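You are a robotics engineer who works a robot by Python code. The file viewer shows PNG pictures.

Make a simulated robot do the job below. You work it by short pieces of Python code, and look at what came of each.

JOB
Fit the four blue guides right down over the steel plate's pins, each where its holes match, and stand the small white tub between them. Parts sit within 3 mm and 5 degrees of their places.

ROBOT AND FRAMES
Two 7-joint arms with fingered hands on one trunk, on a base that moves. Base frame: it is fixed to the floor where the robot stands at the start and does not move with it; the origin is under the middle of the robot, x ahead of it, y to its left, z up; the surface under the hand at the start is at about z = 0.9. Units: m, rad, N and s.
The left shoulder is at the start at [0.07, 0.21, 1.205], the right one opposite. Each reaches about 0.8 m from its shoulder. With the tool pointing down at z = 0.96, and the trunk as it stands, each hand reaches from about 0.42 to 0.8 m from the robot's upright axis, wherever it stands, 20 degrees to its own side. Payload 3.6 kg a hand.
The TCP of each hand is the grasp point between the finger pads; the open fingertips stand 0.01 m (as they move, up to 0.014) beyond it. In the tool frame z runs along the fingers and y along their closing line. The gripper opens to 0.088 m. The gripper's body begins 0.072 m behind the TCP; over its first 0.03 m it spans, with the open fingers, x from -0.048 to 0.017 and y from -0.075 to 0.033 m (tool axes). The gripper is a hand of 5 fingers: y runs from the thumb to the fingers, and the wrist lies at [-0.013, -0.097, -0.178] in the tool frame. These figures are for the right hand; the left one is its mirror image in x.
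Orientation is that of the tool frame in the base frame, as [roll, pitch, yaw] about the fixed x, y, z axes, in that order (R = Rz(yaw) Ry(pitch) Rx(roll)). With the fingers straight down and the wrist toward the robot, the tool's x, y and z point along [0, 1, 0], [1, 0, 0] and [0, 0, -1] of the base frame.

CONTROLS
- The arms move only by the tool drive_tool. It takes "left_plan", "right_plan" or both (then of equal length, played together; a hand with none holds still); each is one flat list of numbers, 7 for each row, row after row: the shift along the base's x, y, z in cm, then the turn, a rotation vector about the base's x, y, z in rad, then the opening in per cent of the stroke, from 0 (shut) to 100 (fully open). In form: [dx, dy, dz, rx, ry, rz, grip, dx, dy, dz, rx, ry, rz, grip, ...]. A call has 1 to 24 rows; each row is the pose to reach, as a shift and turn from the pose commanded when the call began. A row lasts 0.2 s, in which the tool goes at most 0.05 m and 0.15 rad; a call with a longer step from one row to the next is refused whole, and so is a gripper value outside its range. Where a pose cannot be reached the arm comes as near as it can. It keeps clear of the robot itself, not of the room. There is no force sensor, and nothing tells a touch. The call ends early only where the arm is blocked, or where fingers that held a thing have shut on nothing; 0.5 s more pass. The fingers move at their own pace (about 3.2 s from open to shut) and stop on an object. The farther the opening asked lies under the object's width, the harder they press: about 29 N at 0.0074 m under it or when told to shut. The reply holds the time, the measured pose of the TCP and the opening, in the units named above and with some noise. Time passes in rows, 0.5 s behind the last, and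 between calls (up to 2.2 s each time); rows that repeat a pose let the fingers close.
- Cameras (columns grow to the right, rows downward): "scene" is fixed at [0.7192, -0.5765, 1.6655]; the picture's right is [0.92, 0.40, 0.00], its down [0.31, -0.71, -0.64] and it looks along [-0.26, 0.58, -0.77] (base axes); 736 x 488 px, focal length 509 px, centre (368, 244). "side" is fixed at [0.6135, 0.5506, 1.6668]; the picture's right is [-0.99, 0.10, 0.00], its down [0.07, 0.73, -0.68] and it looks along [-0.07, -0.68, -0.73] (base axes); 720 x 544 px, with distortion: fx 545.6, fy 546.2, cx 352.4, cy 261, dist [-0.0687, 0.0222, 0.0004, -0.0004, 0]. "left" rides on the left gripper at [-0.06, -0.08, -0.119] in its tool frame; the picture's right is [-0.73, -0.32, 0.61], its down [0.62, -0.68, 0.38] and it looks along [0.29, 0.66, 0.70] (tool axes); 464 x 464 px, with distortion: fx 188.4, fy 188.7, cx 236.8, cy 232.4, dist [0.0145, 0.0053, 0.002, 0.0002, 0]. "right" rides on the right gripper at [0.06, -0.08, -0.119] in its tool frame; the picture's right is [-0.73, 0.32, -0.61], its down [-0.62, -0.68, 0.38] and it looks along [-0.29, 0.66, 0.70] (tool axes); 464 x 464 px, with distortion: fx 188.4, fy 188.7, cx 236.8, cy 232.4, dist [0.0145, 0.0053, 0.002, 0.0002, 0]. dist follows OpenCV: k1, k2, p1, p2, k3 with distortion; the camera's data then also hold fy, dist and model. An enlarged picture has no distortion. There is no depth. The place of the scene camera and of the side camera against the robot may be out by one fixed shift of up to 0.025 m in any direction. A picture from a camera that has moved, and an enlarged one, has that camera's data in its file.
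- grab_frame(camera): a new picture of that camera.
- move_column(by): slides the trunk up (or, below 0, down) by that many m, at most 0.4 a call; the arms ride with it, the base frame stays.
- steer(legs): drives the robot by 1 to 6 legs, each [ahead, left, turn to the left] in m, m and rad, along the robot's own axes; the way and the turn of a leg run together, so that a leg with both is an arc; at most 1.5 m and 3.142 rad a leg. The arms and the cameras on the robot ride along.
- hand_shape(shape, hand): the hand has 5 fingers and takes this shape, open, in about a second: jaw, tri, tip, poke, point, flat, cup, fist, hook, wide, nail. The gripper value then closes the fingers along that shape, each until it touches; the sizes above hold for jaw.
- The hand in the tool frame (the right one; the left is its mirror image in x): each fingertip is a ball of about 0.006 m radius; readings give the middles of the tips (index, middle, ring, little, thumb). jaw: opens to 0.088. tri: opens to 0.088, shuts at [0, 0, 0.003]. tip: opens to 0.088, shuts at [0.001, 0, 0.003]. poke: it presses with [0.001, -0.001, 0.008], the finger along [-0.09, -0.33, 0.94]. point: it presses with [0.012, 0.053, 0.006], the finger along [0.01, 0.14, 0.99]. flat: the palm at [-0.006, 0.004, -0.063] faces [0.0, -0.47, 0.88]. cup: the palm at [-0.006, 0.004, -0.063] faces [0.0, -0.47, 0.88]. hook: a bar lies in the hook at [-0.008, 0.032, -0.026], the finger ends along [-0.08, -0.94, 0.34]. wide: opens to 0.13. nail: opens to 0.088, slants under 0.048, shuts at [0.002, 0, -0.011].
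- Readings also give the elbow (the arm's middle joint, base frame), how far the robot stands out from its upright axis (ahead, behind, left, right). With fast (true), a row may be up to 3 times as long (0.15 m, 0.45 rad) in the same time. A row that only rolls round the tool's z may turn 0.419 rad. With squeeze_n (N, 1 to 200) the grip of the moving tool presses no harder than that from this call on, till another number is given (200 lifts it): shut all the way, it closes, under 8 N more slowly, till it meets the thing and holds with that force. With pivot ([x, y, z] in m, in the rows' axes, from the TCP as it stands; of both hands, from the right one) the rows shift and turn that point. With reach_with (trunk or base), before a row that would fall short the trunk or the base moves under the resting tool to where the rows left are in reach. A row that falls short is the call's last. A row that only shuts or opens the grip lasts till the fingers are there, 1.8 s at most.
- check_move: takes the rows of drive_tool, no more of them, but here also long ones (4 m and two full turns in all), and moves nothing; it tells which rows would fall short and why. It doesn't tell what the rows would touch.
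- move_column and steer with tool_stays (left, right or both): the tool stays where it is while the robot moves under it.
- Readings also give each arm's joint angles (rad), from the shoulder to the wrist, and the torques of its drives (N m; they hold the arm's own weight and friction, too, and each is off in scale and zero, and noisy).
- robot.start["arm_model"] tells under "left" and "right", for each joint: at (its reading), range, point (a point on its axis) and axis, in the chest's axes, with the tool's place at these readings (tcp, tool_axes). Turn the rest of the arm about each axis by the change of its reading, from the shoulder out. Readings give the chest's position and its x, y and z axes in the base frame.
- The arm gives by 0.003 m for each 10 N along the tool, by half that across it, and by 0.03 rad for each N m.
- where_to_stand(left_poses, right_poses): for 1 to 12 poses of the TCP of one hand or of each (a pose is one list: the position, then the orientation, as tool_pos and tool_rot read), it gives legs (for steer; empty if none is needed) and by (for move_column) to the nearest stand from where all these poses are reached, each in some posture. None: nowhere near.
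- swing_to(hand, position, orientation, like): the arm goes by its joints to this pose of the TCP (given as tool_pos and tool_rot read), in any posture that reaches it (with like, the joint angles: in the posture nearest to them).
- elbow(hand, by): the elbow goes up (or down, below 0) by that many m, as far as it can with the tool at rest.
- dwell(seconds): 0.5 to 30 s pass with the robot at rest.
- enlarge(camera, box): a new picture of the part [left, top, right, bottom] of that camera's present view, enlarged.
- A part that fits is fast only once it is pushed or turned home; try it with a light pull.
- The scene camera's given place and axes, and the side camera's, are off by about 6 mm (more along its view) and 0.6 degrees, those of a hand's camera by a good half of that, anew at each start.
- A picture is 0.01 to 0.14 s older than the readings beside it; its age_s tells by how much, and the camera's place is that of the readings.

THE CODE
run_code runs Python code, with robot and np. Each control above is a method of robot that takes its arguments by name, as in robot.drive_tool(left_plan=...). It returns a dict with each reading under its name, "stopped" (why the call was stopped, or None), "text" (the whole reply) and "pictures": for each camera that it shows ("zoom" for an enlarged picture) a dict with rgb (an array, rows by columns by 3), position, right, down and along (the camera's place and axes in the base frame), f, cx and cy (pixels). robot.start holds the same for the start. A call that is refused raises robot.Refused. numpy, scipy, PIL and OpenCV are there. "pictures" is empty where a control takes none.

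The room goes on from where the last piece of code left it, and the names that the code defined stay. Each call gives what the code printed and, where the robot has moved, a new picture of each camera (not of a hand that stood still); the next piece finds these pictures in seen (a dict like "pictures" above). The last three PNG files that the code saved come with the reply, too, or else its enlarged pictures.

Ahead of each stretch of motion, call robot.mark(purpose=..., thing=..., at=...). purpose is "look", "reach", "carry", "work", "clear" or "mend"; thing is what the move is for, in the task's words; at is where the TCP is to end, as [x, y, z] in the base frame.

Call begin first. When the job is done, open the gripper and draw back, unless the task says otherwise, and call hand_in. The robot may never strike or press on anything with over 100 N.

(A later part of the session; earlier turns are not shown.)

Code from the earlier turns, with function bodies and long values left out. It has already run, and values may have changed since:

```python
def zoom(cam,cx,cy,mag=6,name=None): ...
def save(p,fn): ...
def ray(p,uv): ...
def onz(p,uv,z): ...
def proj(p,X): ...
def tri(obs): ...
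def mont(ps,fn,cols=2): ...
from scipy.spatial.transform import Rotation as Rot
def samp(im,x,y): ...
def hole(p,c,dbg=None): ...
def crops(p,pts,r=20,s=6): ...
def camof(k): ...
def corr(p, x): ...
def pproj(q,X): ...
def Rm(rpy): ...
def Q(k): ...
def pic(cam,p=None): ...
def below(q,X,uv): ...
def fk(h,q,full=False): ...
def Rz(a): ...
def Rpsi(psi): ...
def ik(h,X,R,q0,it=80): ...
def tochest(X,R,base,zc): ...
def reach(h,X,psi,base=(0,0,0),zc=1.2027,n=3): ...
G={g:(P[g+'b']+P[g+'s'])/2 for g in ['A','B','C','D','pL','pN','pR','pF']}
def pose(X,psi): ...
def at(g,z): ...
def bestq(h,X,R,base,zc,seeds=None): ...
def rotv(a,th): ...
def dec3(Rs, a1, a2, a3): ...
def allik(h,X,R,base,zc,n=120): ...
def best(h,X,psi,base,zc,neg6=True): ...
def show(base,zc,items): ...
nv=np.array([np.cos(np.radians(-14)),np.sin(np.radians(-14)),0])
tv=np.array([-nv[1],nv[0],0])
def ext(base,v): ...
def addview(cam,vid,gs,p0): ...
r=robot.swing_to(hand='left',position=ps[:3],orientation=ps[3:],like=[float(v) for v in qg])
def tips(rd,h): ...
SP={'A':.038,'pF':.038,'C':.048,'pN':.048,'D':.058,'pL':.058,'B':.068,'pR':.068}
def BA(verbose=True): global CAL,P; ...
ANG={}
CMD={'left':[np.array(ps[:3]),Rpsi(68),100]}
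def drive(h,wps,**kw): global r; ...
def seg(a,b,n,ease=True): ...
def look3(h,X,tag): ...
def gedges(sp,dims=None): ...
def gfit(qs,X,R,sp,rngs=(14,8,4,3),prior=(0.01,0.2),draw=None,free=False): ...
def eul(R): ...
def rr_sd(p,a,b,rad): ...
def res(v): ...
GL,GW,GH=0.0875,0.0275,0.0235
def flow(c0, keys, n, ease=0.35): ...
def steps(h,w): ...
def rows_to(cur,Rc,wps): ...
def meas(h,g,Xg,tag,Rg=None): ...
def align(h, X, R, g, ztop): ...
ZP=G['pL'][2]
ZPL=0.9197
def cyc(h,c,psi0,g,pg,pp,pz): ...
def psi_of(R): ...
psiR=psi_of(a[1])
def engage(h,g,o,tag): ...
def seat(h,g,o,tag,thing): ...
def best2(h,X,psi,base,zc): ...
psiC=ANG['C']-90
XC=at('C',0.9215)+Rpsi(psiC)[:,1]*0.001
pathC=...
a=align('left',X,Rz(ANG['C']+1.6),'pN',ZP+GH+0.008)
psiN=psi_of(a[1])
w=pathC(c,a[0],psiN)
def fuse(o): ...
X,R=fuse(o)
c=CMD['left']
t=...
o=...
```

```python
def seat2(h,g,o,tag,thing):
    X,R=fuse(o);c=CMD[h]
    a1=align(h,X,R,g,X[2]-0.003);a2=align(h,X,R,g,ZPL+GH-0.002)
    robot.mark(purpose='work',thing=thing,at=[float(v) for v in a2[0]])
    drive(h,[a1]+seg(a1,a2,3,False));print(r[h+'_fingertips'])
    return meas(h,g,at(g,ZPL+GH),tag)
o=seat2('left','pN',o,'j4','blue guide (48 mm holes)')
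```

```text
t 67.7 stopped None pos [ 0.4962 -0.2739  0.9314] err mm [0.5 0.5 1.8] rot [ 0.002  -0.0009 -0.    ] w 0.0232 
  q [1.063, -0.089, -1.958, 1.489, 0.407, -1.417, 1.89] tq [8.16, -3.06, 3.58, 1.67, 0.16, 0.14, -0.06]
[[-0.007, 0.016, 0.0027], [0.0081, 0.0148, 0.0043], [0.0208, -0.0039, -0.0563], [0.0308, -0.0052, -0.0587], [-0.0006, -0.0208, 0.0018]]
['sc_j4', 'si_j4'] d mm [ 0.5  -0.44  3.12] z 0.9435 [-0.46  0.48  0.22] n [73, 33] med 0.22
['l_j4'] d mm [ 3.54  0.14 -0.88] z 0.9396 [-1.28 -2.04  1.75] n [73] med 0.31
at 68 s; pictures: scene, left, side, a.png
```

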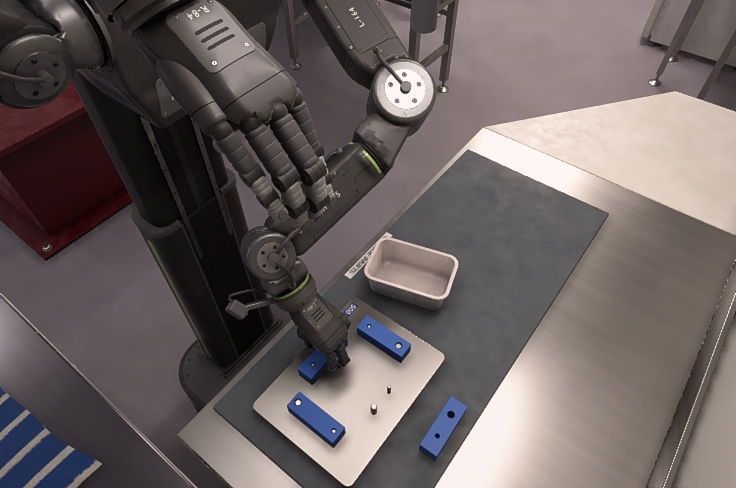

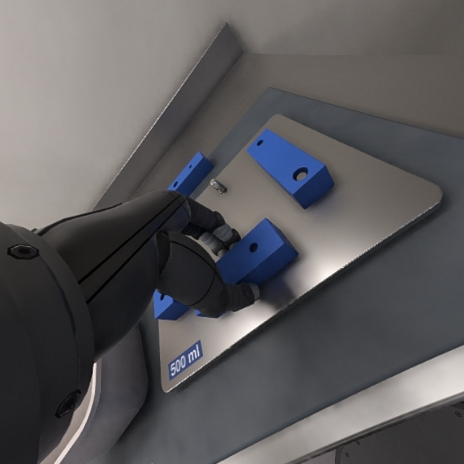

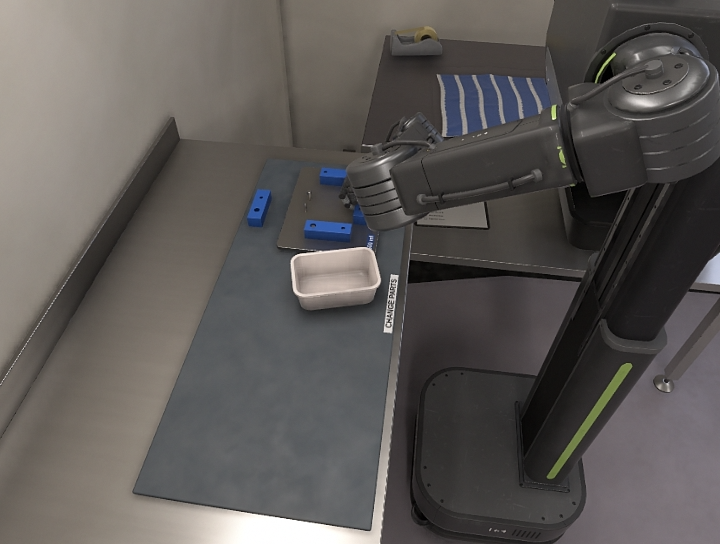

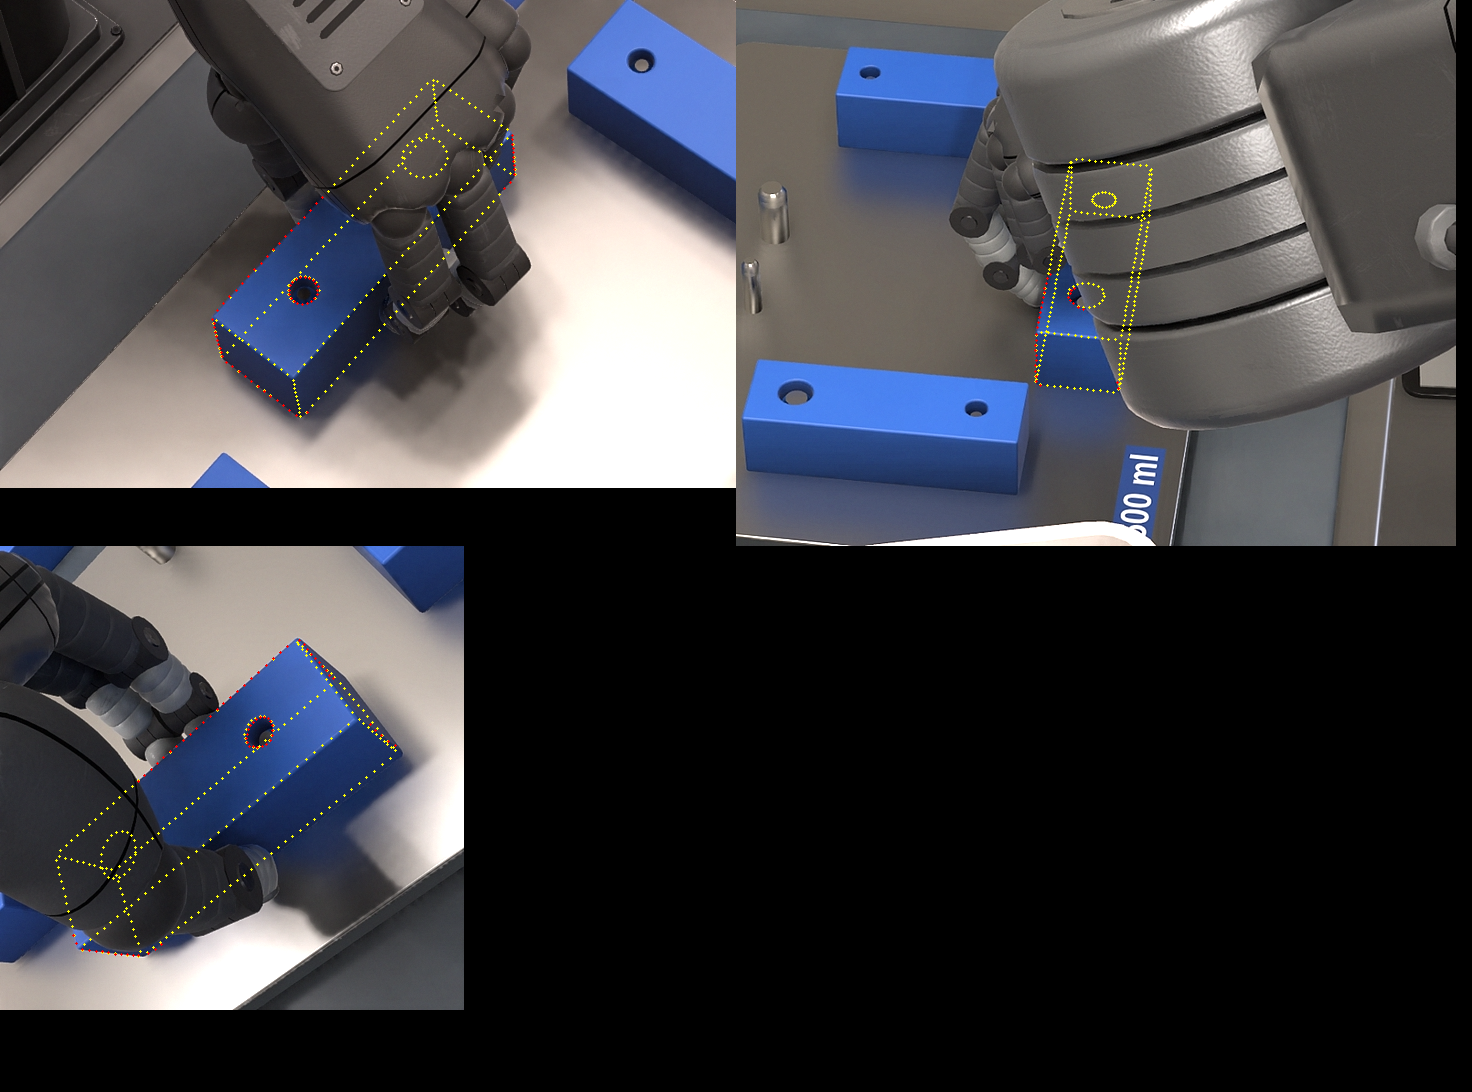

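```python
c=CMD['left'];PK=np.array([0.60,0.09,1.12])
w=flow((c[0],psiN,48),[(2,c[0]+[0,0,0.034],psiN,50),(4,c[0]+[0.01,0.035,0.072],psiN-3,58),(10,[0.57,-0.02,1.09],psiN-14,85),(14,PK,psiN-18,100)],14)
steps('left',w)
t=robot.check_move(left_plan=rows_to(c[0],c[1],w))['text'];print(t)
for hd,x in ((28,0.088),(32,0.088)):
    base=(x,-0.055,hd);print(base,ext(base,nv),ext(base,-tv),[round(ext((0.136+(x-0.136)*s_,-0.054,-14+(hd+14)*s_),nv),3) for s_ in (0,.25,.5,.75)])
    for g,z,p in [('A',0.9215,-12.6),('pF',0.93,166),('pF',0.97,166),('T',0.945,93),('pC',0.955,166),('pC',0.955,-14)]:
        m,q,el=best2('right',at(g,z),p,base,1.374);print('    ',g,p,'%.2f'%m,None if q is None else q.round(2))
if t.startswith('every'):
    robot.mark(purpose='clear',thing='blue guide (48 mm holes)',at=[float(v) for v in PK])
    drive('left',[(c[0],c[1],48)]+w)
```

```text
steps mm [16, 17, 22, 30, 33, 40, 44, 45, 43, 37, 32, 30, 28, 26]
steps rad [0.02, 0.0, 0.02, 0.03, 0.03, 0.03, 0.04, 0.03, 0.03, 0.03, 0.02, 0.02, 0.02, 0.01]
z [0.946, 0.964, 0.983, 1.002, 1.019, 1.035, 1.051, 1.066, 1.079, 1.09, 1.099, 1.108, 1.115, 1.12]
every row is in reach
left fingertips at the last pose, as now bent (base frame): [[0.609, 0.075, 1.117], [0.617, 0.088, 1.116], [0.608, 0.11, 1.175], [0.613, 0.118, 1.179], [0.583, 0.102, 1.118]]
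(0.088, -0.055, 28) 0.4163733295319619 0.34864852620732345 [np.float64(0.415), np.float64(0.424), np.float64(0.427), np.float64(0.425)]
     A -12.6 0.71 [ 1.01  1.33 -1.85  1.61  0.36 -0.71  1.86]
     pF 166 0.16 [ 1.41  1.06 -2.4   1.14  2.4  -1.25 -2.74]
     pF 166 0.11 [ 1.58  1.14 -2.46  1.27  2.34 -1.3  -2.66]
     T 93 0.73 [ 1.1   1.15 -1.83  1.79  1.73 -0.4  -0.8 ]
     pC 166 0.21 [ 1.52  1.26 -2.35  1.53  2.17 -1.19 -2.49]
     pC -14 0.31 [ 0.44  1.56 -1.46  2.21  0.04 -1.06  2.16]
(0.088, -0.055, 32) 0.41586137507686044 0.34961700648719496 [np.float64(0.415), np.float64(0.425), np.float64(0.429), np.float64(0.426)]
     A -12.6 0.72 [ 0.85  1.41 -1.72  1.64  0.32 -0.69  1.92]
     pF 166 0.18 [ 1.39  1.17 -2.37  1.19  2.37 -1.23 -2.73]
     pF 166 0.11 [ 1.57  1.27 -2.42  1.31  2.28 -1.3  -2.64]
     T 93 0.68 [ 1.09  1.25 -1.86  1.83  1.75 -0.35 -0.82]
     pC 166 0.22 [ 1.48  1.38 -2.32  1.56  2.13 -1.2  -2.49]
     pC -14 0.29 [-0.86  0.64  0.35  2.22  0.1  -1.1   1.13]
t 73.2 stopped None pos [0.6004 0.0899 1.1196] err mm [ 0.4 -0.1 -0.4] rot [-0.0048  0.0001  0.0037] w 0.082 
  q [1.855, 1.412, -2.182, 2.368, 0.86, -0.827, 0.885] tq [6.71, -3.64, 5.57, 1.36, -0.24, 0.26, 0.01]
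at 73 s; pictures: scene, left, side
```

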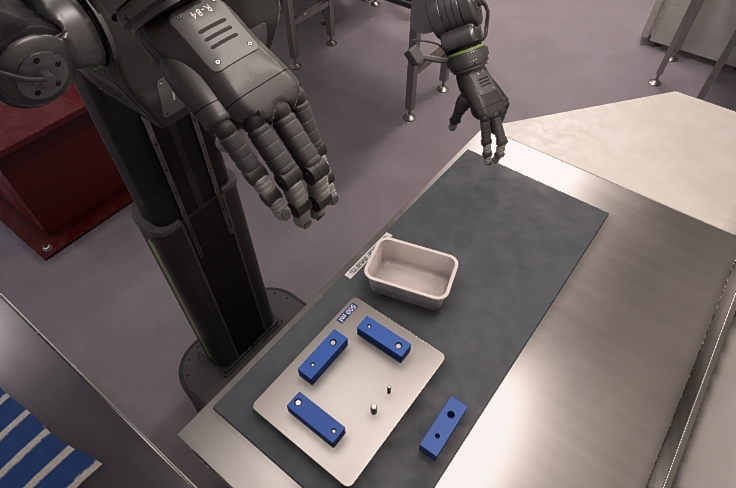

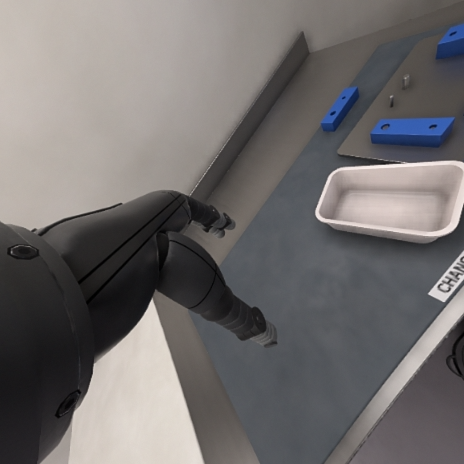

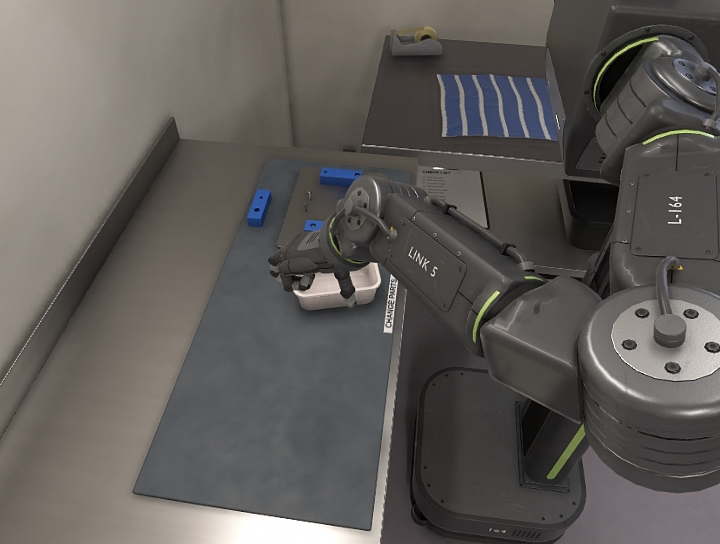

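```python
X=onz(pic('side'),(662,383),0.01);print('leg foot',X,X@tv)
if X@tv<-0.385:
    robot.mark(purpose='reach',thing='blue guide (38 mm holes)',at=[float(v) for v in at('A',0.9215)])
    r=robot.steer(legs=[[-0.046,0.014,0.768]]);print(r['stopped'],r['robot x, y, heading'])
    r=robot.hand_shape(shape='tri',hand='right');print(r['text'])
    cp=r['chest position'];hd=np.degrees(r['robot x, y, heading'][2]);BASE=(cp[0]-0.003,cp[1],hd);ZC=cp[2]
    q0=np.array(r['right_joint angles'])
    for z in (1.0,1.03):
        m,qg,el=best2('right',at('A',z),-12.6,BASE,ZC);print(m,qg)
        for s_ in np.linspace(0,1,9): print('  ',Rz(hd)@fk('right',q0+(qg-q0)*s_)[0]+cp)
```

```text
leg foot [-0.5677 -0.2877  0.01  ] -0.41653332436836094
None [0.0913, -0.0453, 0.522]
time: 76.7
left_tool_pos: [0.3253, 0.3777, 1.1188]
left_tool_rot: [3.141, 0.003, 1.752]
left_gripper_width: 0.082
left_shape: tri
left_fingertips: [[-0.0067, 0.0483, 0.0026], [0.007, 0.0497, 0.0032], [0.0211, -0.0046, -0.0469], [0.0301, -0.0066, -0.0521], [-0.0018, -0.0493, 0.0008]]
left_joint angles: [1.857, 1.412, -2.18, 2.37, 0.86, -0.827, 0.885]
left_joint torques: [6.44, -3.14, 5.36, 1.09, -0.25, 0.32, 0.05]
left_elbow: [-0.038, 0.4667, 1.3766]
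right_tool_pos: [0.591, 0.0086, 1.4103]
right_tool_rot: [-3.138, -0.001, 2.091]
right_gripper_width: 0.0863
right_shape: tri
right_fingertips: [[0.0072, 0.0493, 0.0019], [-0.0069, 0.05, 0.0026], [-0.0208, -0.0055, -0.0422], [-0.0308, -0.0081, -0.0458], [0.0001, -0.0503, 0.0017]]
right_joint angles: [-0.248, 2.346, 0.709, 2.044, 1.861, -1.084, 0.976]
right_joint torques: [7.33, 5.95, 4.05, -4.08, -0.35, 0.26, -0.04]
right_elbow: [0.4261, -0.3343, 1.5886]
trunk travel left (down, up): [-0.91, 0.03]
robot x, y, heading: [0.0913, -0.0453, 0.522]
stands out: [0.524, 0.267, 0.579, 0.493]
chest position: [0.0909, -0.0435, 1.3745]
chest axes: [[0.8672, 0.498, -0.0018], [-0.498, 0.8672, -0.0004], [0.0014, 0.0013, 1.0]]
0.6258815635177162 [ 0.0359  1.5552 -0.6879  1.8165  0.5366 -0.7878  1.6173]
   [0.5867 0.0077 1.4132]
   [ 0.649  -0.0407  1.3941]
   [ 0.6985 -0.095   1.3627]
   [ 0.7337 -0.15    1.3192]
   [ 0.7541 -0.2009  1.2654]
   [ 0.76   -0.2436  1.2036]
   [ 0.7524 -0.2752  1.1367]
   [ 0.7326 -0.2943  1.0679]
   [ 0.7019 -0.3003  1.0001]
0.6359952354155383 [-0.5003  1.8202 -0.2857  1.8773  0.5602 -0.68    1.8667]
   [0.5867 0.0077 1.4132]
   [ 0.6402 -0.0208  1.3827]
   [ 0.685  -0.0558  1.3446]
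   [ 0.7192 -0.0954  1.3   ]
   [ 0.7416 -0.1377  1.2503]
   [ 0.7513 -0.1808  1.1969]
   [ 0.7479 -0.2232  1.1413]
   [ 0.7314 -0.2634  1.0852]
   [ 0.7019 -0.3003  1.0301]
at 77 s; pictures: scene, right, left, side
```

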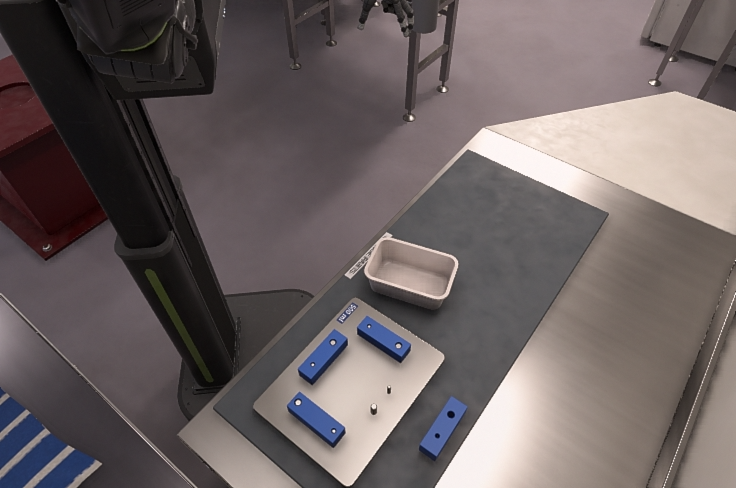

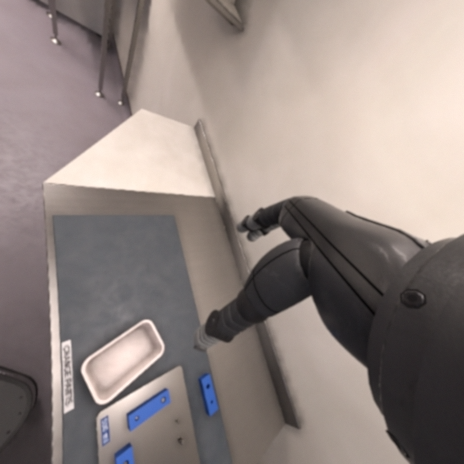

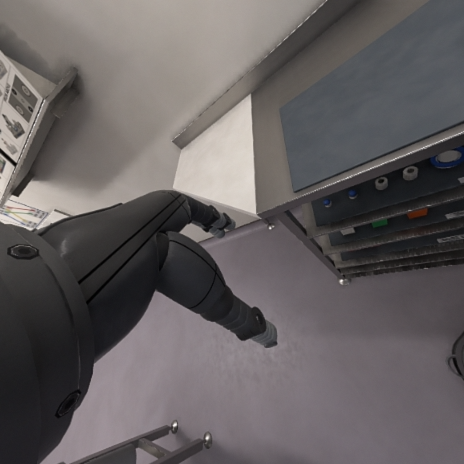

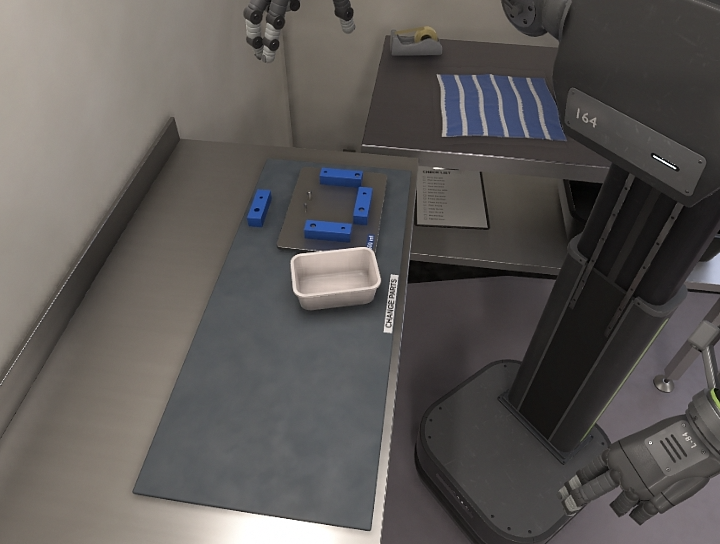

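```python
def verify(g,tag):
    X0=at(g,ZPL+GH);pts=[]
    for cam,pre in (('scene','sc'),('side','si')):
        uv=proj(pic(cam),X0)[0];zoom(cam,*uv,6,pre+'_'+tag)
    qs=[Q('sc_'+tag),Q('si_'+tag)]
    X,R,inf=gfit(qs,X0,Rz(ANG[g]),SP[g],rngs=(6,4,3))
    print(g,'d mm',((X-X0)*1000).round(2),eul(Rz(-ANG[g])@R),inf)
for g in ('pL','pR','pN'): verify(g,'v'+g)
def near(h,X,psi,like):
    qs,m,el,d=allik(h,X,Rpsi(psi),BASE,ZC,720);dd=np.linalg.norm(qs-like,axis=1)+10*(m<0.1);i=np.argmin(dd);return m[i],qs[i]
m,qg=near('right',at('A',1.0),-12.6,[1.2,1.4,-1.95,1.8,0.45,-0.8,1.8]);print(m,qg)
for s_ in np.linspace(0,1,9): print('  ',Rz(hd)@fk('right',q0+(qg-q0)*s_)[0]+cp)
for g,z,p in [('A',0.9215,-12.6),('A',0.97,-12.6),('pF',0.98,75),('pF',0.97,166),('pF',0.93,166)]:
    qs,m,el,d=allik('right',at(g,z),Rpsi(p),BASE,ZC,72);ok=(m>0)&(qs[:,4]>-0.5)&(qs[:,5]<0)&(el[:,2]>-0.12)&(qs[:,2]<1)
    print(g,z,p);print(np.c_[qs[ok],el[ok,2]].round(2))
```

```text
pL d mm [ 0.07 -0.03 -0.18] [ 0.08 -0.02  0.54] n [111, 118] med 0.26
pR d mm [-0.03 -0.31 -0.09] [ 0.45  0.13 -0.18] n [136, 119] med 0.28
pN d mm [ 0.43 -0.32 -0.19] [ 0.23 -0.    0.08] n [152, 134] med 0.26
0.6330646784106668 [ 1.0601  1.5607 -1.7231  1.8165  0.5348 -0.7807  1.6344]
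   [0.5867 0.0077 1.4132]
   [ 0.6591 -0.0725  1.4065]
   [ 0.708  -0.1579  1.3807]
   [ 0.7355 -0.2339  1.3339]
   [ 0.7459 -0.2899  1.2702]
   [ 0.744  -0.3211  1.1972]
   [ 0.734  -0.3286  1.1235]
   [ 0.7191 -0.3188  1.0563]
   [ 0.7019 -0.3003  1.0002]
A 0.9215 -12.6
[[ 1.48  1.31 -2.47  1.61  0.29 -0.62  2.12 -0.03]
 [ 1.29  1.35 -2.23  1.61  0.31 -0.64  2.01 -0.04]
 [ 1.03  1.38 -1.9   1.61  0.33 -0.66  1.91 -0.05]
 [ 0.7   1.39 -1.52  1.61  0.35 -0.68  1.82 -0.06]
 [ 0.38  1.37 -1.14  1.61  0.36 -0.71  1.72 -0.08]
 [ 0.13  1.34 -0.84  1.61  0.37 -0.73  1.63 -0.09]
 [-0.03  1.29 -0.62  1.61  0.38 -0.75  1.54 -0.1 ]
 [-0.13  1.24 -0.46  1.61  0.38 -0.78  1.46 -0.11]]
A 0.97 -12.6
[[-1.14  2.3  -0.23  1.75  0.01 -0.53  2.98  0.06]
 [-1.12  2.24 -0.19  1.75  0.08 -0.53  2.84  0.06]
 [-1.1   2.17 -0.15  1.75  0.14 -0.54  2.71  0.05]
 [-1.09  2.11 -0.1   1.75  0.19 -0.55  2.58  0.05]
 [-1.08  2.04 -0.05  1.75  0.25 -0.57  2.45  0.04]
 [-1.07  1.98  0.    1.75  0.29 -0.59  2.33  0.03]
 [-1.08  1.91  0.07  1.75  0.33 -0.61  2.22  0.02]
 [-1.1   1.85  0.15  1.75  0.37 -0.63  2.11  0.01]
 [ 1.56  1.47 -2.34  1.75  0.45 -0.71  1.8  -0.02]
 [ 0.82  1.5  -1.55  1.75  0.46 -0.74  1.71 -0.03]
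 [ 0.1   1.47 -0.78  1.75  0.47 -0.77  1.62 -0.05]
 [-0.19  1.42 -0.43  1.75  0.48 -0.8   1.54 -0.06]
 [-0.31  1.36 -0.25  1.75  0.48 -0.84  1.45 -0.08]
 [-0.36  1.29 -0.14  1.75  0.48 -0.87  1.37 -0.09]
 [-0.39  1.23 -0.06  1.75  0.47 -0.9   1.29 -0.11]]
pF 0.98 75
[[ 0.37  1.68 -1.26  1.64  2.81 -0.51 -1.84  0.01]
 [ 0.97  1.67 -1.8   1.64  2.64 -0.53 -1.72 -0.  ]
 [ 1.46  1.7  -2.22  1.64  2.5  -0.57 -1.61 -0.02]
 [ 1.76  1.75 -2.45  1.64  2.37 -0.61 -1.52 -0.03]
 [-1.07  1.29  0.51  1.64  2.14 -0.71 -1.39 -0.06]
 [-0.98  1.24  0.47  1.64  2.05 -0.77 -1.34 -0.07]
 [-0.9   1.18  0.46  1.64  1.96 -0.83 -1.3  -0.09]
 [-0.83  1.12  0.46  1.64  1.89 -0.89 -1.27 -0.1 ]
 [-0.77  1.07  0.47  1.64  1.82 -0.95 -1.25 -0.12]]
pF 0.97 166
[[ 1.61  1.2  -2.5   1.28  2.34 -1.29 -2.69 -0.02]
 [ 1.51  1.24 -2.34  1.28  2.26 -1.33 -2.66 -0.03]
 [ 1.39  1.27 -2.15  1.28  2.18 -1.37 -2.62 -0.04]]
pF 0.93 166
[[ 1.44  1.1  -2.47  1.15  2.44 -1.23 -2.79 -0.04]
 [ 1.37  1.14 -2.33  1.15  2.36 -1.26 -2.75 -0.05]
 [ 1.28  1.17 -2.18  1.15  2.28 -1.3  -2.71 -0.06]
 [ 1.17  1.19 -2.01  1.15  2.19 -1.34 -2.68 -0.06]
 [ 1.05  1.21 -1.82  1.15  2.12 -1.38 -2.66 -0.07]]
at 77 s; pictures: 153_zoom.png, 154_zoom.png, 155_zoom.png
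```

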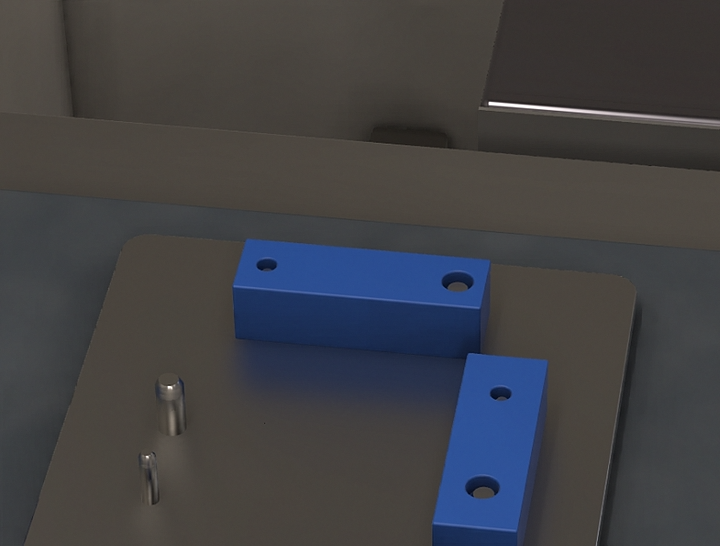

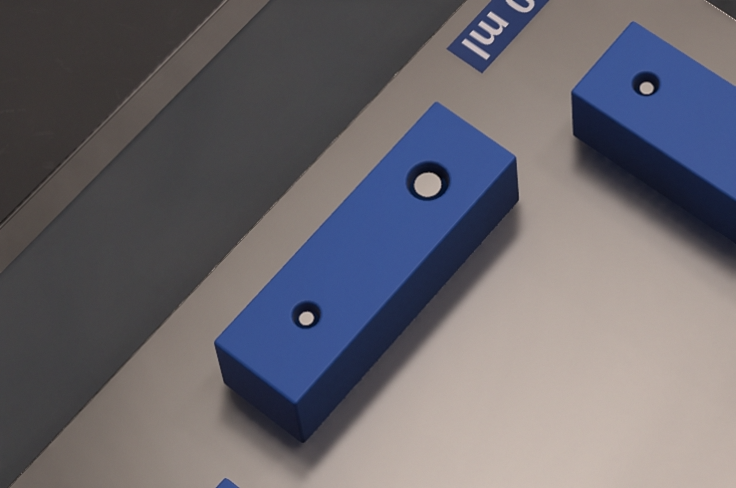

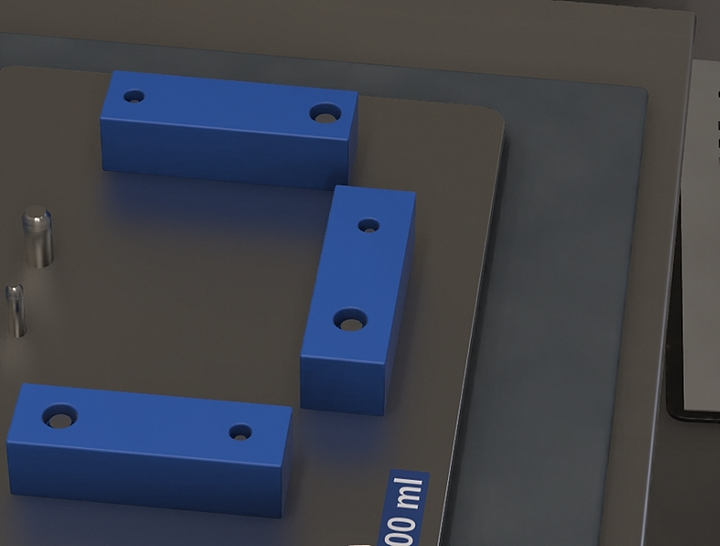

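```python
psiA=ANG['A']-90
XA=at('A',0.9215)+Rpsi(psiA)[:,1]*0.001
Xs=XA+[0,0,0.06]
m,qg=near('right',Xs,psiA,[1.25,1.4,-2.0,1.8,0.45,-0.8,1.8]);print(m,qg)
ps=pose(Xs,psiA)
r=robot.swing_to(hand='right',position=ps[:3],orientation=ps[3:],like=[float(v) for v in qg]);print(r['stopped'],r['right_tool_pos'],r['right_joint angles'],r['chest position'])
CMD['right']=[Xs,Rpsi(psiA),100]
psiF=ANG['pF']+270
def pathA(X0,XF,psiF): return flow((X0,psiA,0),[(2,X0+[0,0,0.022],psiA+3,0),(5,X0+[-0.006,0.002,0.052],psiA+24,0),(13,[0.655,-0.29,0.982],psiA+88,0),(22,XF+[0.004,0.001,0.014],psiF-19,0),(26,XF,psiF,0)],26)
wA=pathA(XA,at('pF',0.9615),psiF)
c=CMD['right']
print(robot.check_move(right_plan=rows_to(c[0],c[1],[(XA,Rpsi(psiA),50)]+wA[1::2]+[(at('pF',0.93),Rpsi(psiF),0)]))['text'])
```

```text
0.5502212141219647 [ 1.2925  1.5167 -2.0154  1.7702  0.4871 -0.7445  1.7097]
None [0.7029, -0.3003, 0.9815] [0.923, 1.522, -1.63, 1.78, 0.476, -0.764, 1.698] [0.0918, -0.0457, 1.3752]
every row is in reach
right fingertips at the last pose, as now bent (base frame): [[0.555, -0.295, 0.928], [0.557, -0.281, 0.927], [0.615, -0.281, 0.976], [0.619, -0.271, 0.982], [0.653, -0.312, 0.929]]
at 81 s; pictures: scene, right, side
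```

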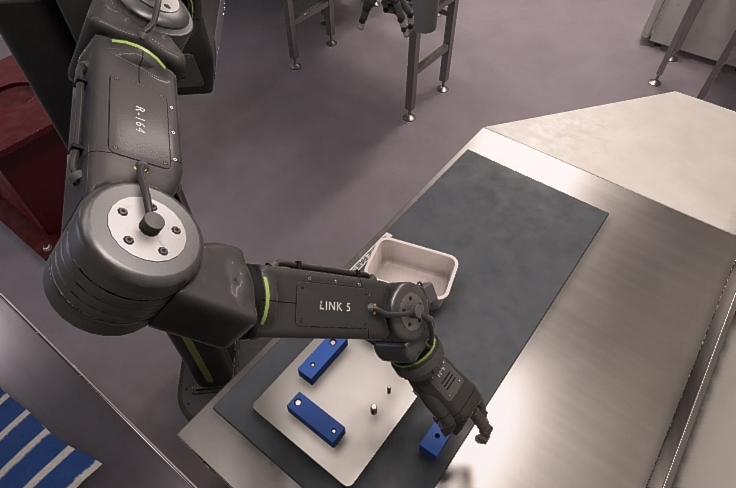

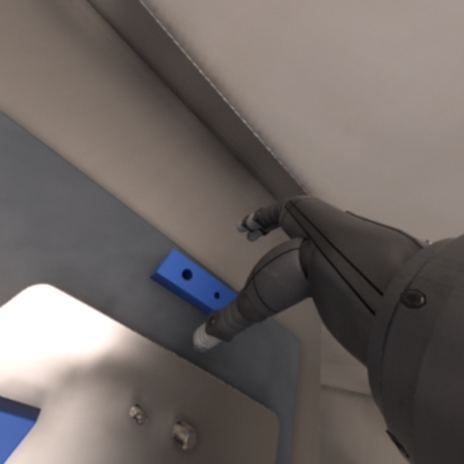

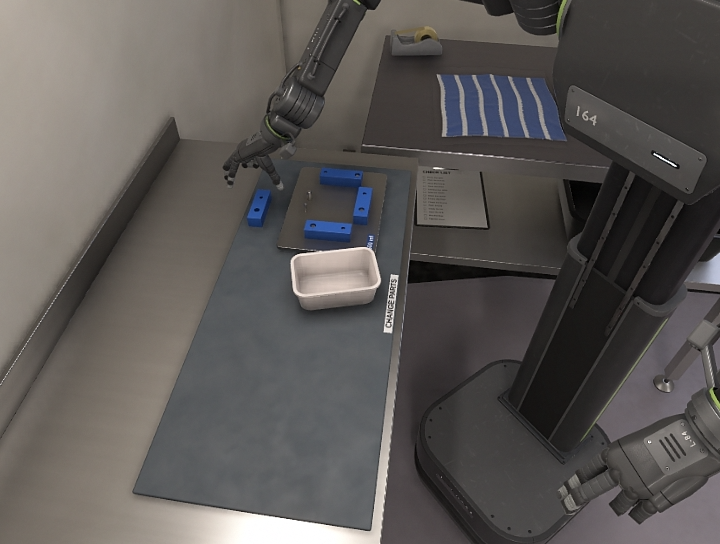

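```python
zoom('right',200,285,4,'r_A5');X,R,inf=gfit([Q('r_A5')],G['A'],Rz(ANG['A']),.038);print((X-G['A'])*1000,eul(R),inf)
c=CMD['right']
w=seg(c,(XA,Rpsi(psiA),50),9);w=[(x,R_,max(50,100-9*(i+1))) for i,(x,R_,_) in enumerate(w)]
if np.linalg.norm(X-G['A'])<0.004 and drive('right',w):
    c=CMD['right'];print(r['right_fingertips'])
    t=robot.check_move(right_plan=rows_to(c[0],c[1],wA[3:]+[(at('pF',0.93),Rpsi(psiF),0)]))['text'];print(t)
    if t.startswith('every'):
        drive('right',[(c[0],c[1],0)],squeeze_n=7);print(r['right_fingertips'])
        o=meas('right','A',G['A'],'k1')
```

```text
[ 0.5594 -0.5308 -0.9261] [ 1.04 -0.54 77.46] n [129] med 0.23
t 83.4 stopped None pos [ 0.7024 -0.2994  0.9214] err mm [-0.4  1.1 -0.1] rot [-0.0013 -0.0013 -0.003 ] w 0.0435 
  q [0.817, 1.389, -1.66, 1.62, 0.335, -0.686, 1.864] tq [5.38, 8.88, 4.06, -0.03, -0.39, -0.13, 0.01]
[[0.0067, 0.0274, 0.0037], [-0.0073, 0.0269, 0.0041], [-0.0209, -0.0063, -0.0479], [-0.0305, -0.0071, -0.0519], [-0.0003, -0.0285, 0.0017]]
every row is in reach
right fingertips at the last pose, as now bent (base frame): [[0.576, -0.3, 0.927], [0.579, -0.286, 0.927], [0.615, -0.281, 0.977], [0.618, -0.272, 0.982], [0.632, -0.307, 0.928]]
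t 85.3 stopped None pos [ 0.7025 -0.2994  0.9211] err mm [-0.3  1.1 -0.4] rot [-0.0033 -0.0009 -0.003 ] w 0.0244 
  q [0.817, 1.388, -1.66, 1.618, 0.333, -0.688, 1.864] tq [5.89, 9.3, 4.16, 0.25, -0.33, -0.15, -0.03]
[[0.007, 0.016, 0.003], [-0.0068, 0.0153, 0.0029], [-0.0212, -0.0066, -0.0506], [-0.0299, -0.0068, -0.0563], [0.0011, -0.0203, 0.0016]]
['sc_k1', 'si_k1'] d mm [-1.29  0.07  0.28] z 0.9323 [-0.19 -0.18 -0.25] n [33, 116] med 0.25
['r_k1'] d mm [-1.08  1.74 -0.91] z 0.9311 [ 0.67 -0.34 -0.44] n [85] med 0.23
at 85 s; pictures: scene, right, side, a.png
```

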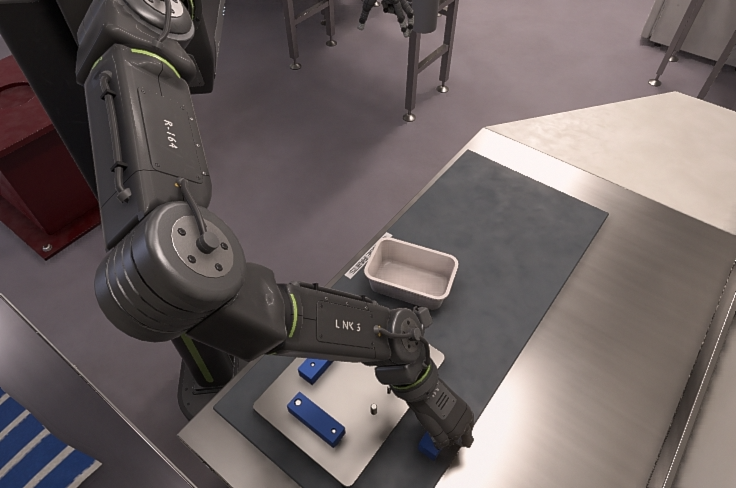

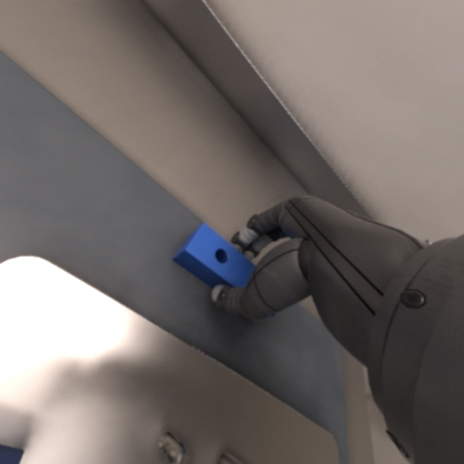

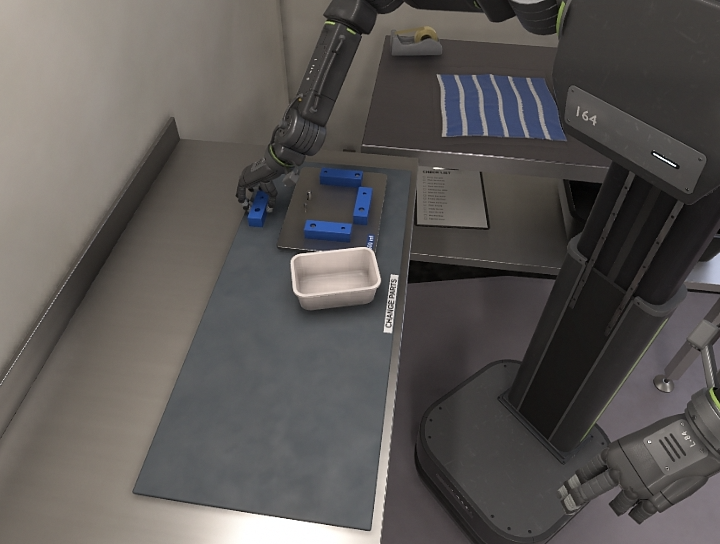

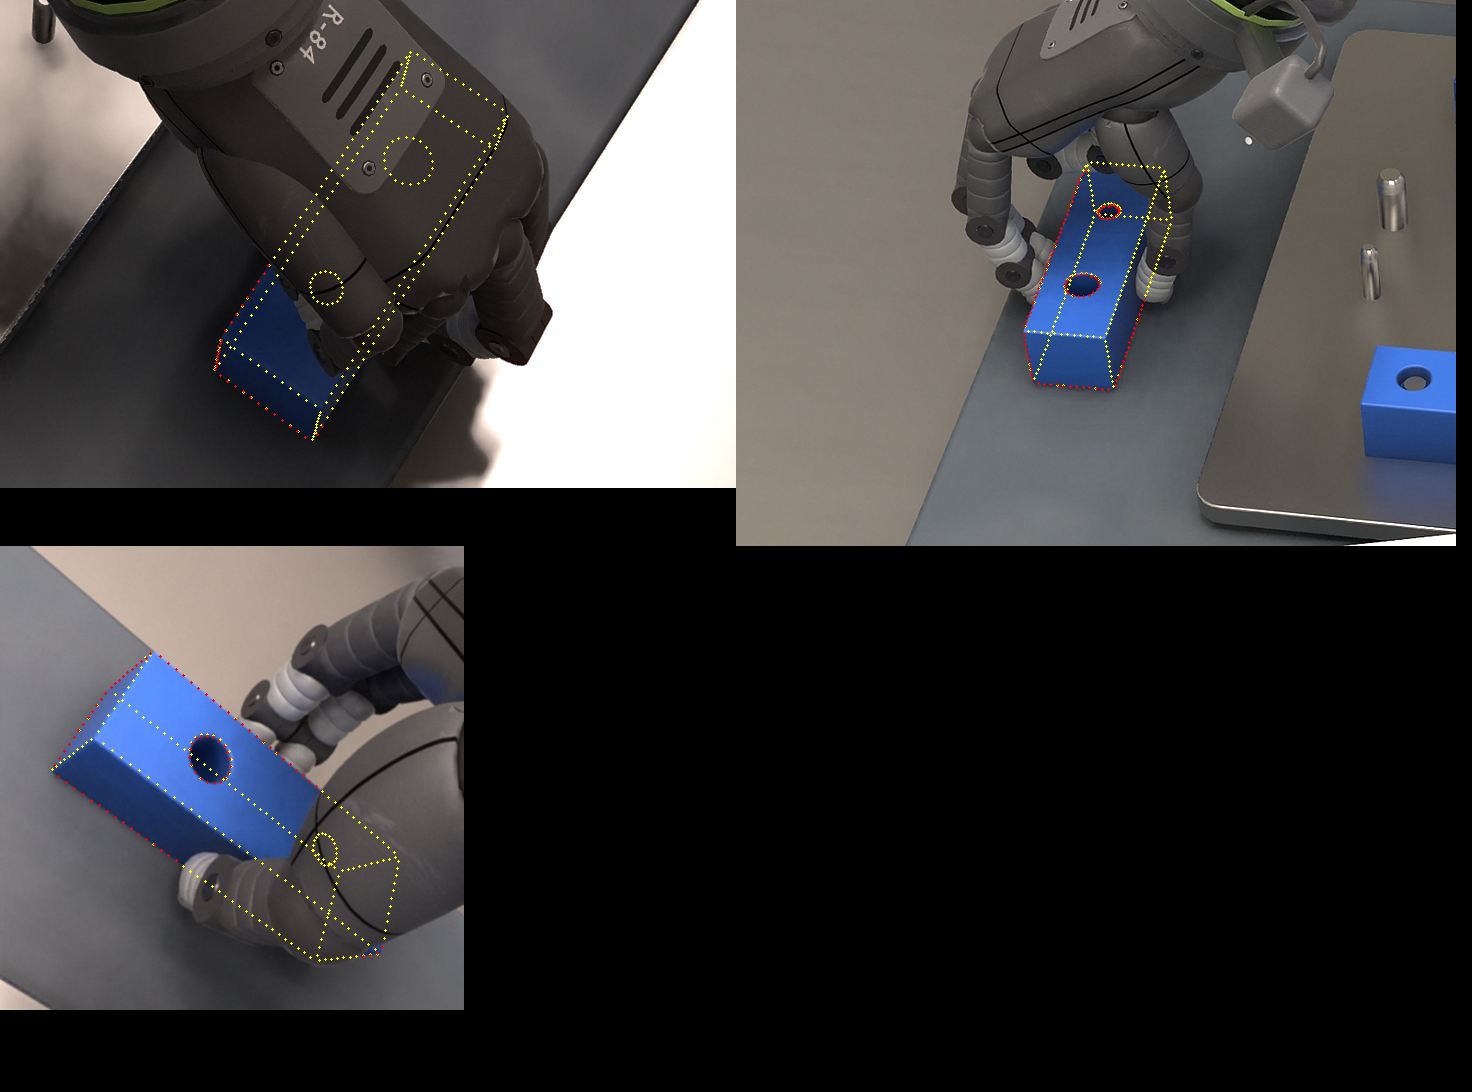

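```python
c=CMD['right'];X=o[0][0]-0.5*(np.array(r['right_tool_pos'])-c[0])
a=align('right',X,Rz(ANG['A']-0.3),'pF',ZP+GH+0.008);psiF=psi_of(a[1]);print(a[0],psiF)
w=flow((c[0],0,0),[(2,c[0]+[0,0,0.022],0,0),(5,c[0]+[-0.006,0.002,0.052],0,0),(12,[0.655,-0.29,0.982],0,0),(20,a[0]+[0.004,0.001,0.014],0,0),(24,a[0],0,0)],24)
inc=np.r_[3,6,np.full(20,8.2),4.5,2];cum=np.cumsum(inc)/inc.sum()
w=[(x,Rpsi(psiA+(psiF-psiA)*s_),0) for (x,_,_),s_ in zip(w,cum)];steps('right',w)
t=robot.check_move(right_plan=rows_to(c[0],c[1],w))['text'];print(t)
if t.startswith('every'):
    robot.mark(purpose='carry',thing='blue guide (38 mm holes)',at=[float(v) for v in a[0]-[0,0,0.029]])
    drive('right',w);print(r['right_fingertips'])
    o=meas('right','pF',at('pF',ZP+GH+0.008),'k2')
```

```text
[ 0.6022 -0.3     0.9609] 166.26183845999347
steps mm [11, 10, 11, 11, 7, 4, 5, 6, 7, 7, 6, 6, 6, 7, 7, 7, 7, 6, 4, 3, 2, 3, 4, 4]
steps rad [0.05, 0.1, 0.14, 0.14, 0.14, 0.14, 0.14, 0.14, 0.14, 0.14, 0.14, 0.14, 0.14, 0.14, 0.14, 0.14, 0.14, 0.14, 0.14, 0.14, 0.14, 0.14, 0.08, 0.03]
z [0.933, 0.944, 0.955, 0.967, 0.974, 0.976, 0.978, 0.979, 0.98, 0.981, 0.982, 0.982, 0.982, 0.981, 0.981, 0.98, 0.979, 0.978, 0.976, 0.975, 0.973, 0.969, 0.965, 0.961]
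every row is in reach
right fingertips at the last pose, as now bent (base frame): [[0.585, -0.303, 0.958], [0.588, -0.289, 0.958], [0.613, -0.281, 1.012], [0.616, -0.273, 1.017], [0.621, -0.306, 0.959]]
t 90.7 stopped None pos [ 0.6023 -0.3004  0.959 ] err mm [ 0.1 -0.4 -1.9] rot [ 0.0052  0.0003 -0.0044] w 0.023 
  q [1.127, 1.292, -1.826, 1.274, 2.084, -1.408, -2.595] tq [6.77, 5.89, 3.81, -0.65, 0.15, -0.43, -0.05]
[[0.0078, 0.0165, 0.0038], [-0.0068, 0.0153, 0.0029], [-0.0202, -0.0045, -0.0553], [-0.0312, -0.0052, -0.0593], [0.0023, -0.0199, 0.0031]]
['sc_k2', 'si_k2'] d mm [-0.63 -0.93 30.92] z 0.9713 [-0.13  0.47 -1.13] n [77, 83] med 0.28
['r_k2'] d mm [-0.04 -0.13 30.47] z 0.9708 [ 0.79 -0.13 -1.43] n [84] med 0.25
at 91 s; pictures: scene, right, side, a.png
```

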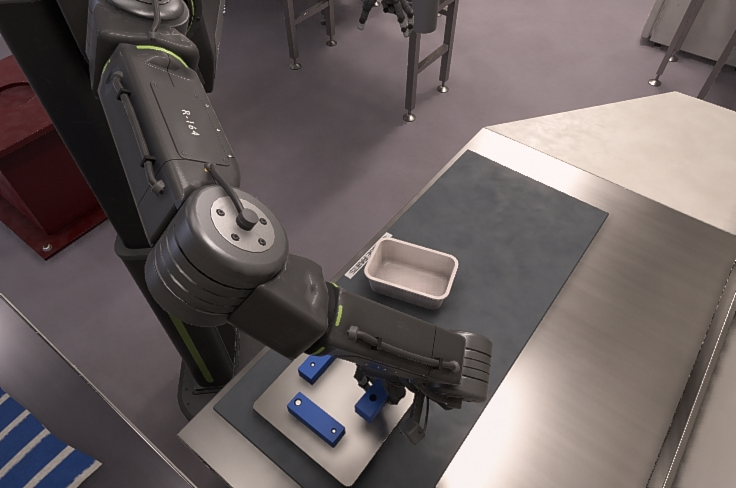

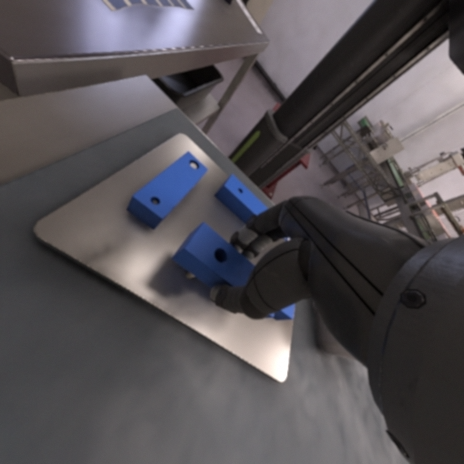

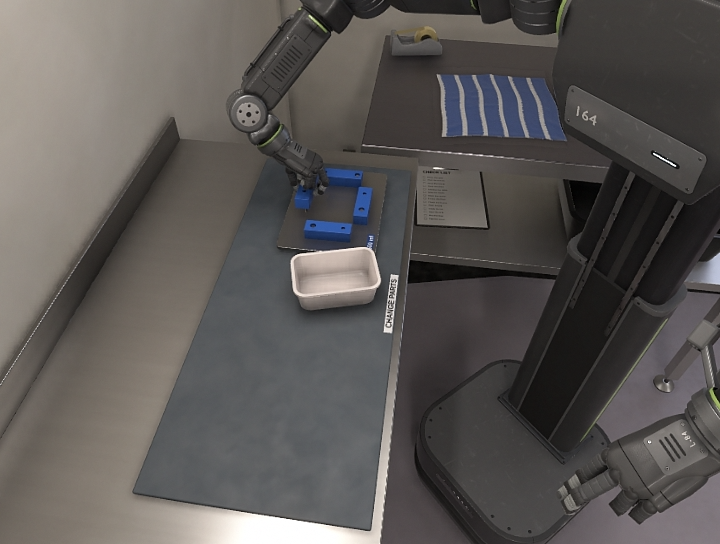

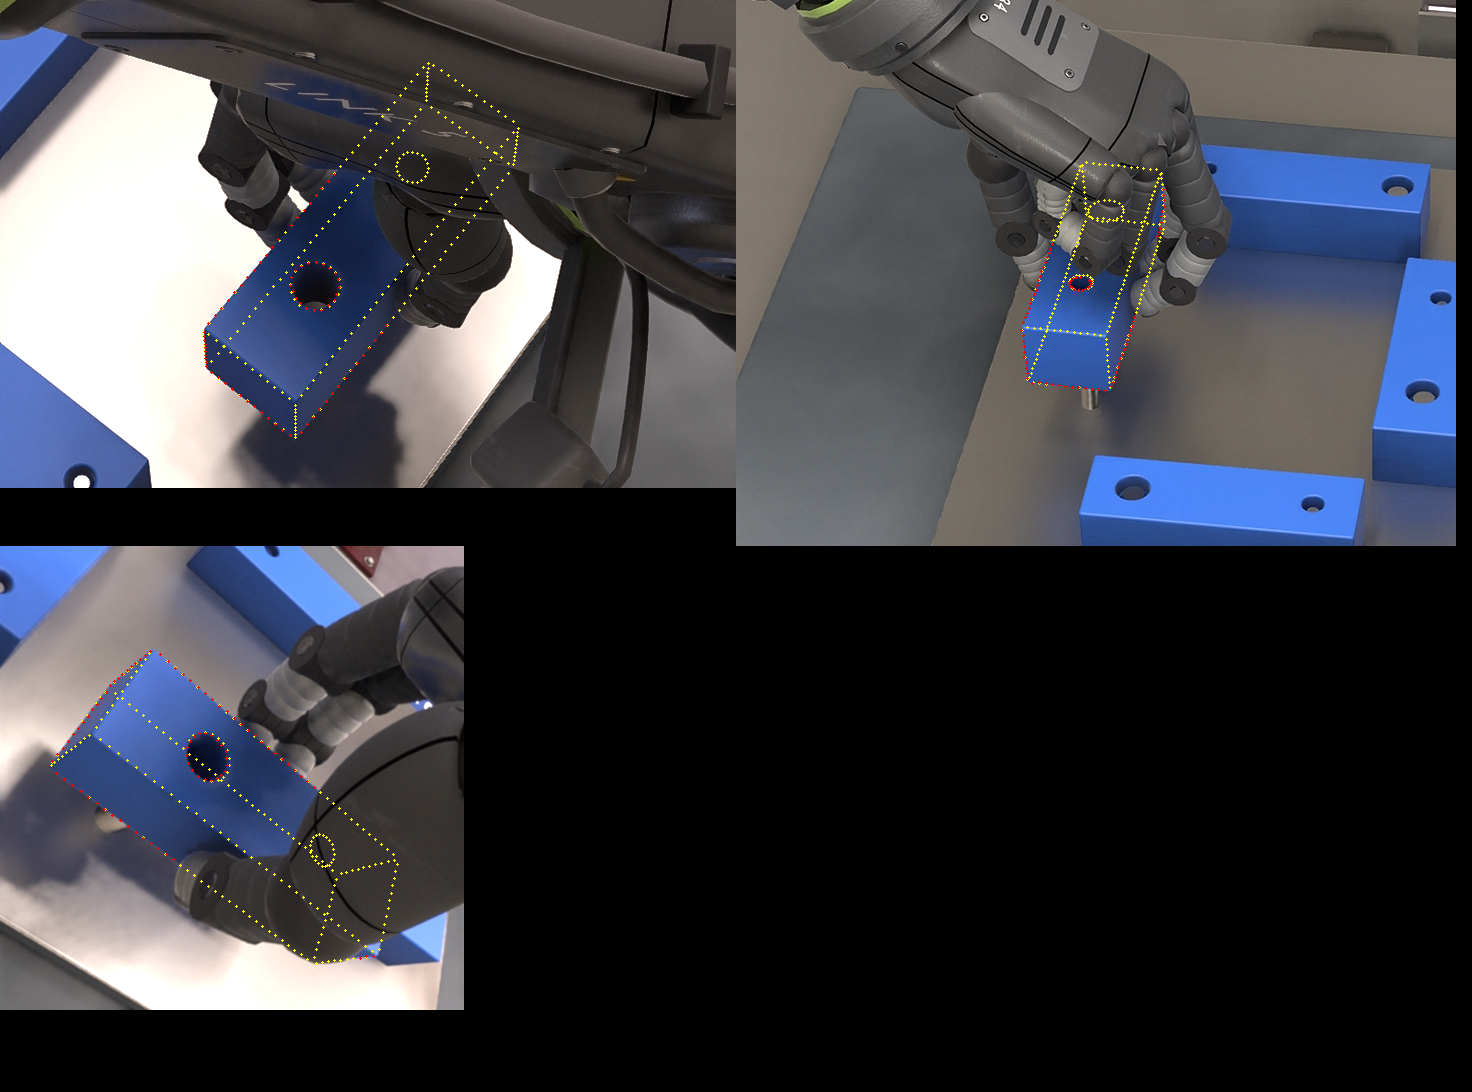

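```python
o=engage('right','pF',o,'k3')
```

```text
t 92.3 stopped None pos [ 0.603  -0.3002  0.947 ] err mm [ 0.2 -0.9  1.4] rot [ 0.0009  0.0047 -0.0038] w 0.0226 
  q [1.094, 1.244, -1.827, 1.213, 2.089, -1.405, -2.632] tq [7.4, 6.01, 3.89, -0.6, 0.28, -0.25, -0.09]
[[0.0075, 0.0152, 0.0045], [-0.0076, 0.016, 0.0037], [-0.0202, -0.0045, -0.0553], [-0.0312, -0.0052, -0.0593], [0.0003, -0.019, 0.0026]]
['sc_k3', 'si_k3'] d mm [ 0.31  0.96 16.41] z 0.9568 [ 0.14 -1.09  1.36] n [66, 74] med 0.41
['r_k3'] d mm [ 1.13  0.47 15.9 ] z 0.9563 [ 0.86 -1.39  1.15] n [57] med 0.28
at 92 s; pictures: scene, right, side, a.png
```

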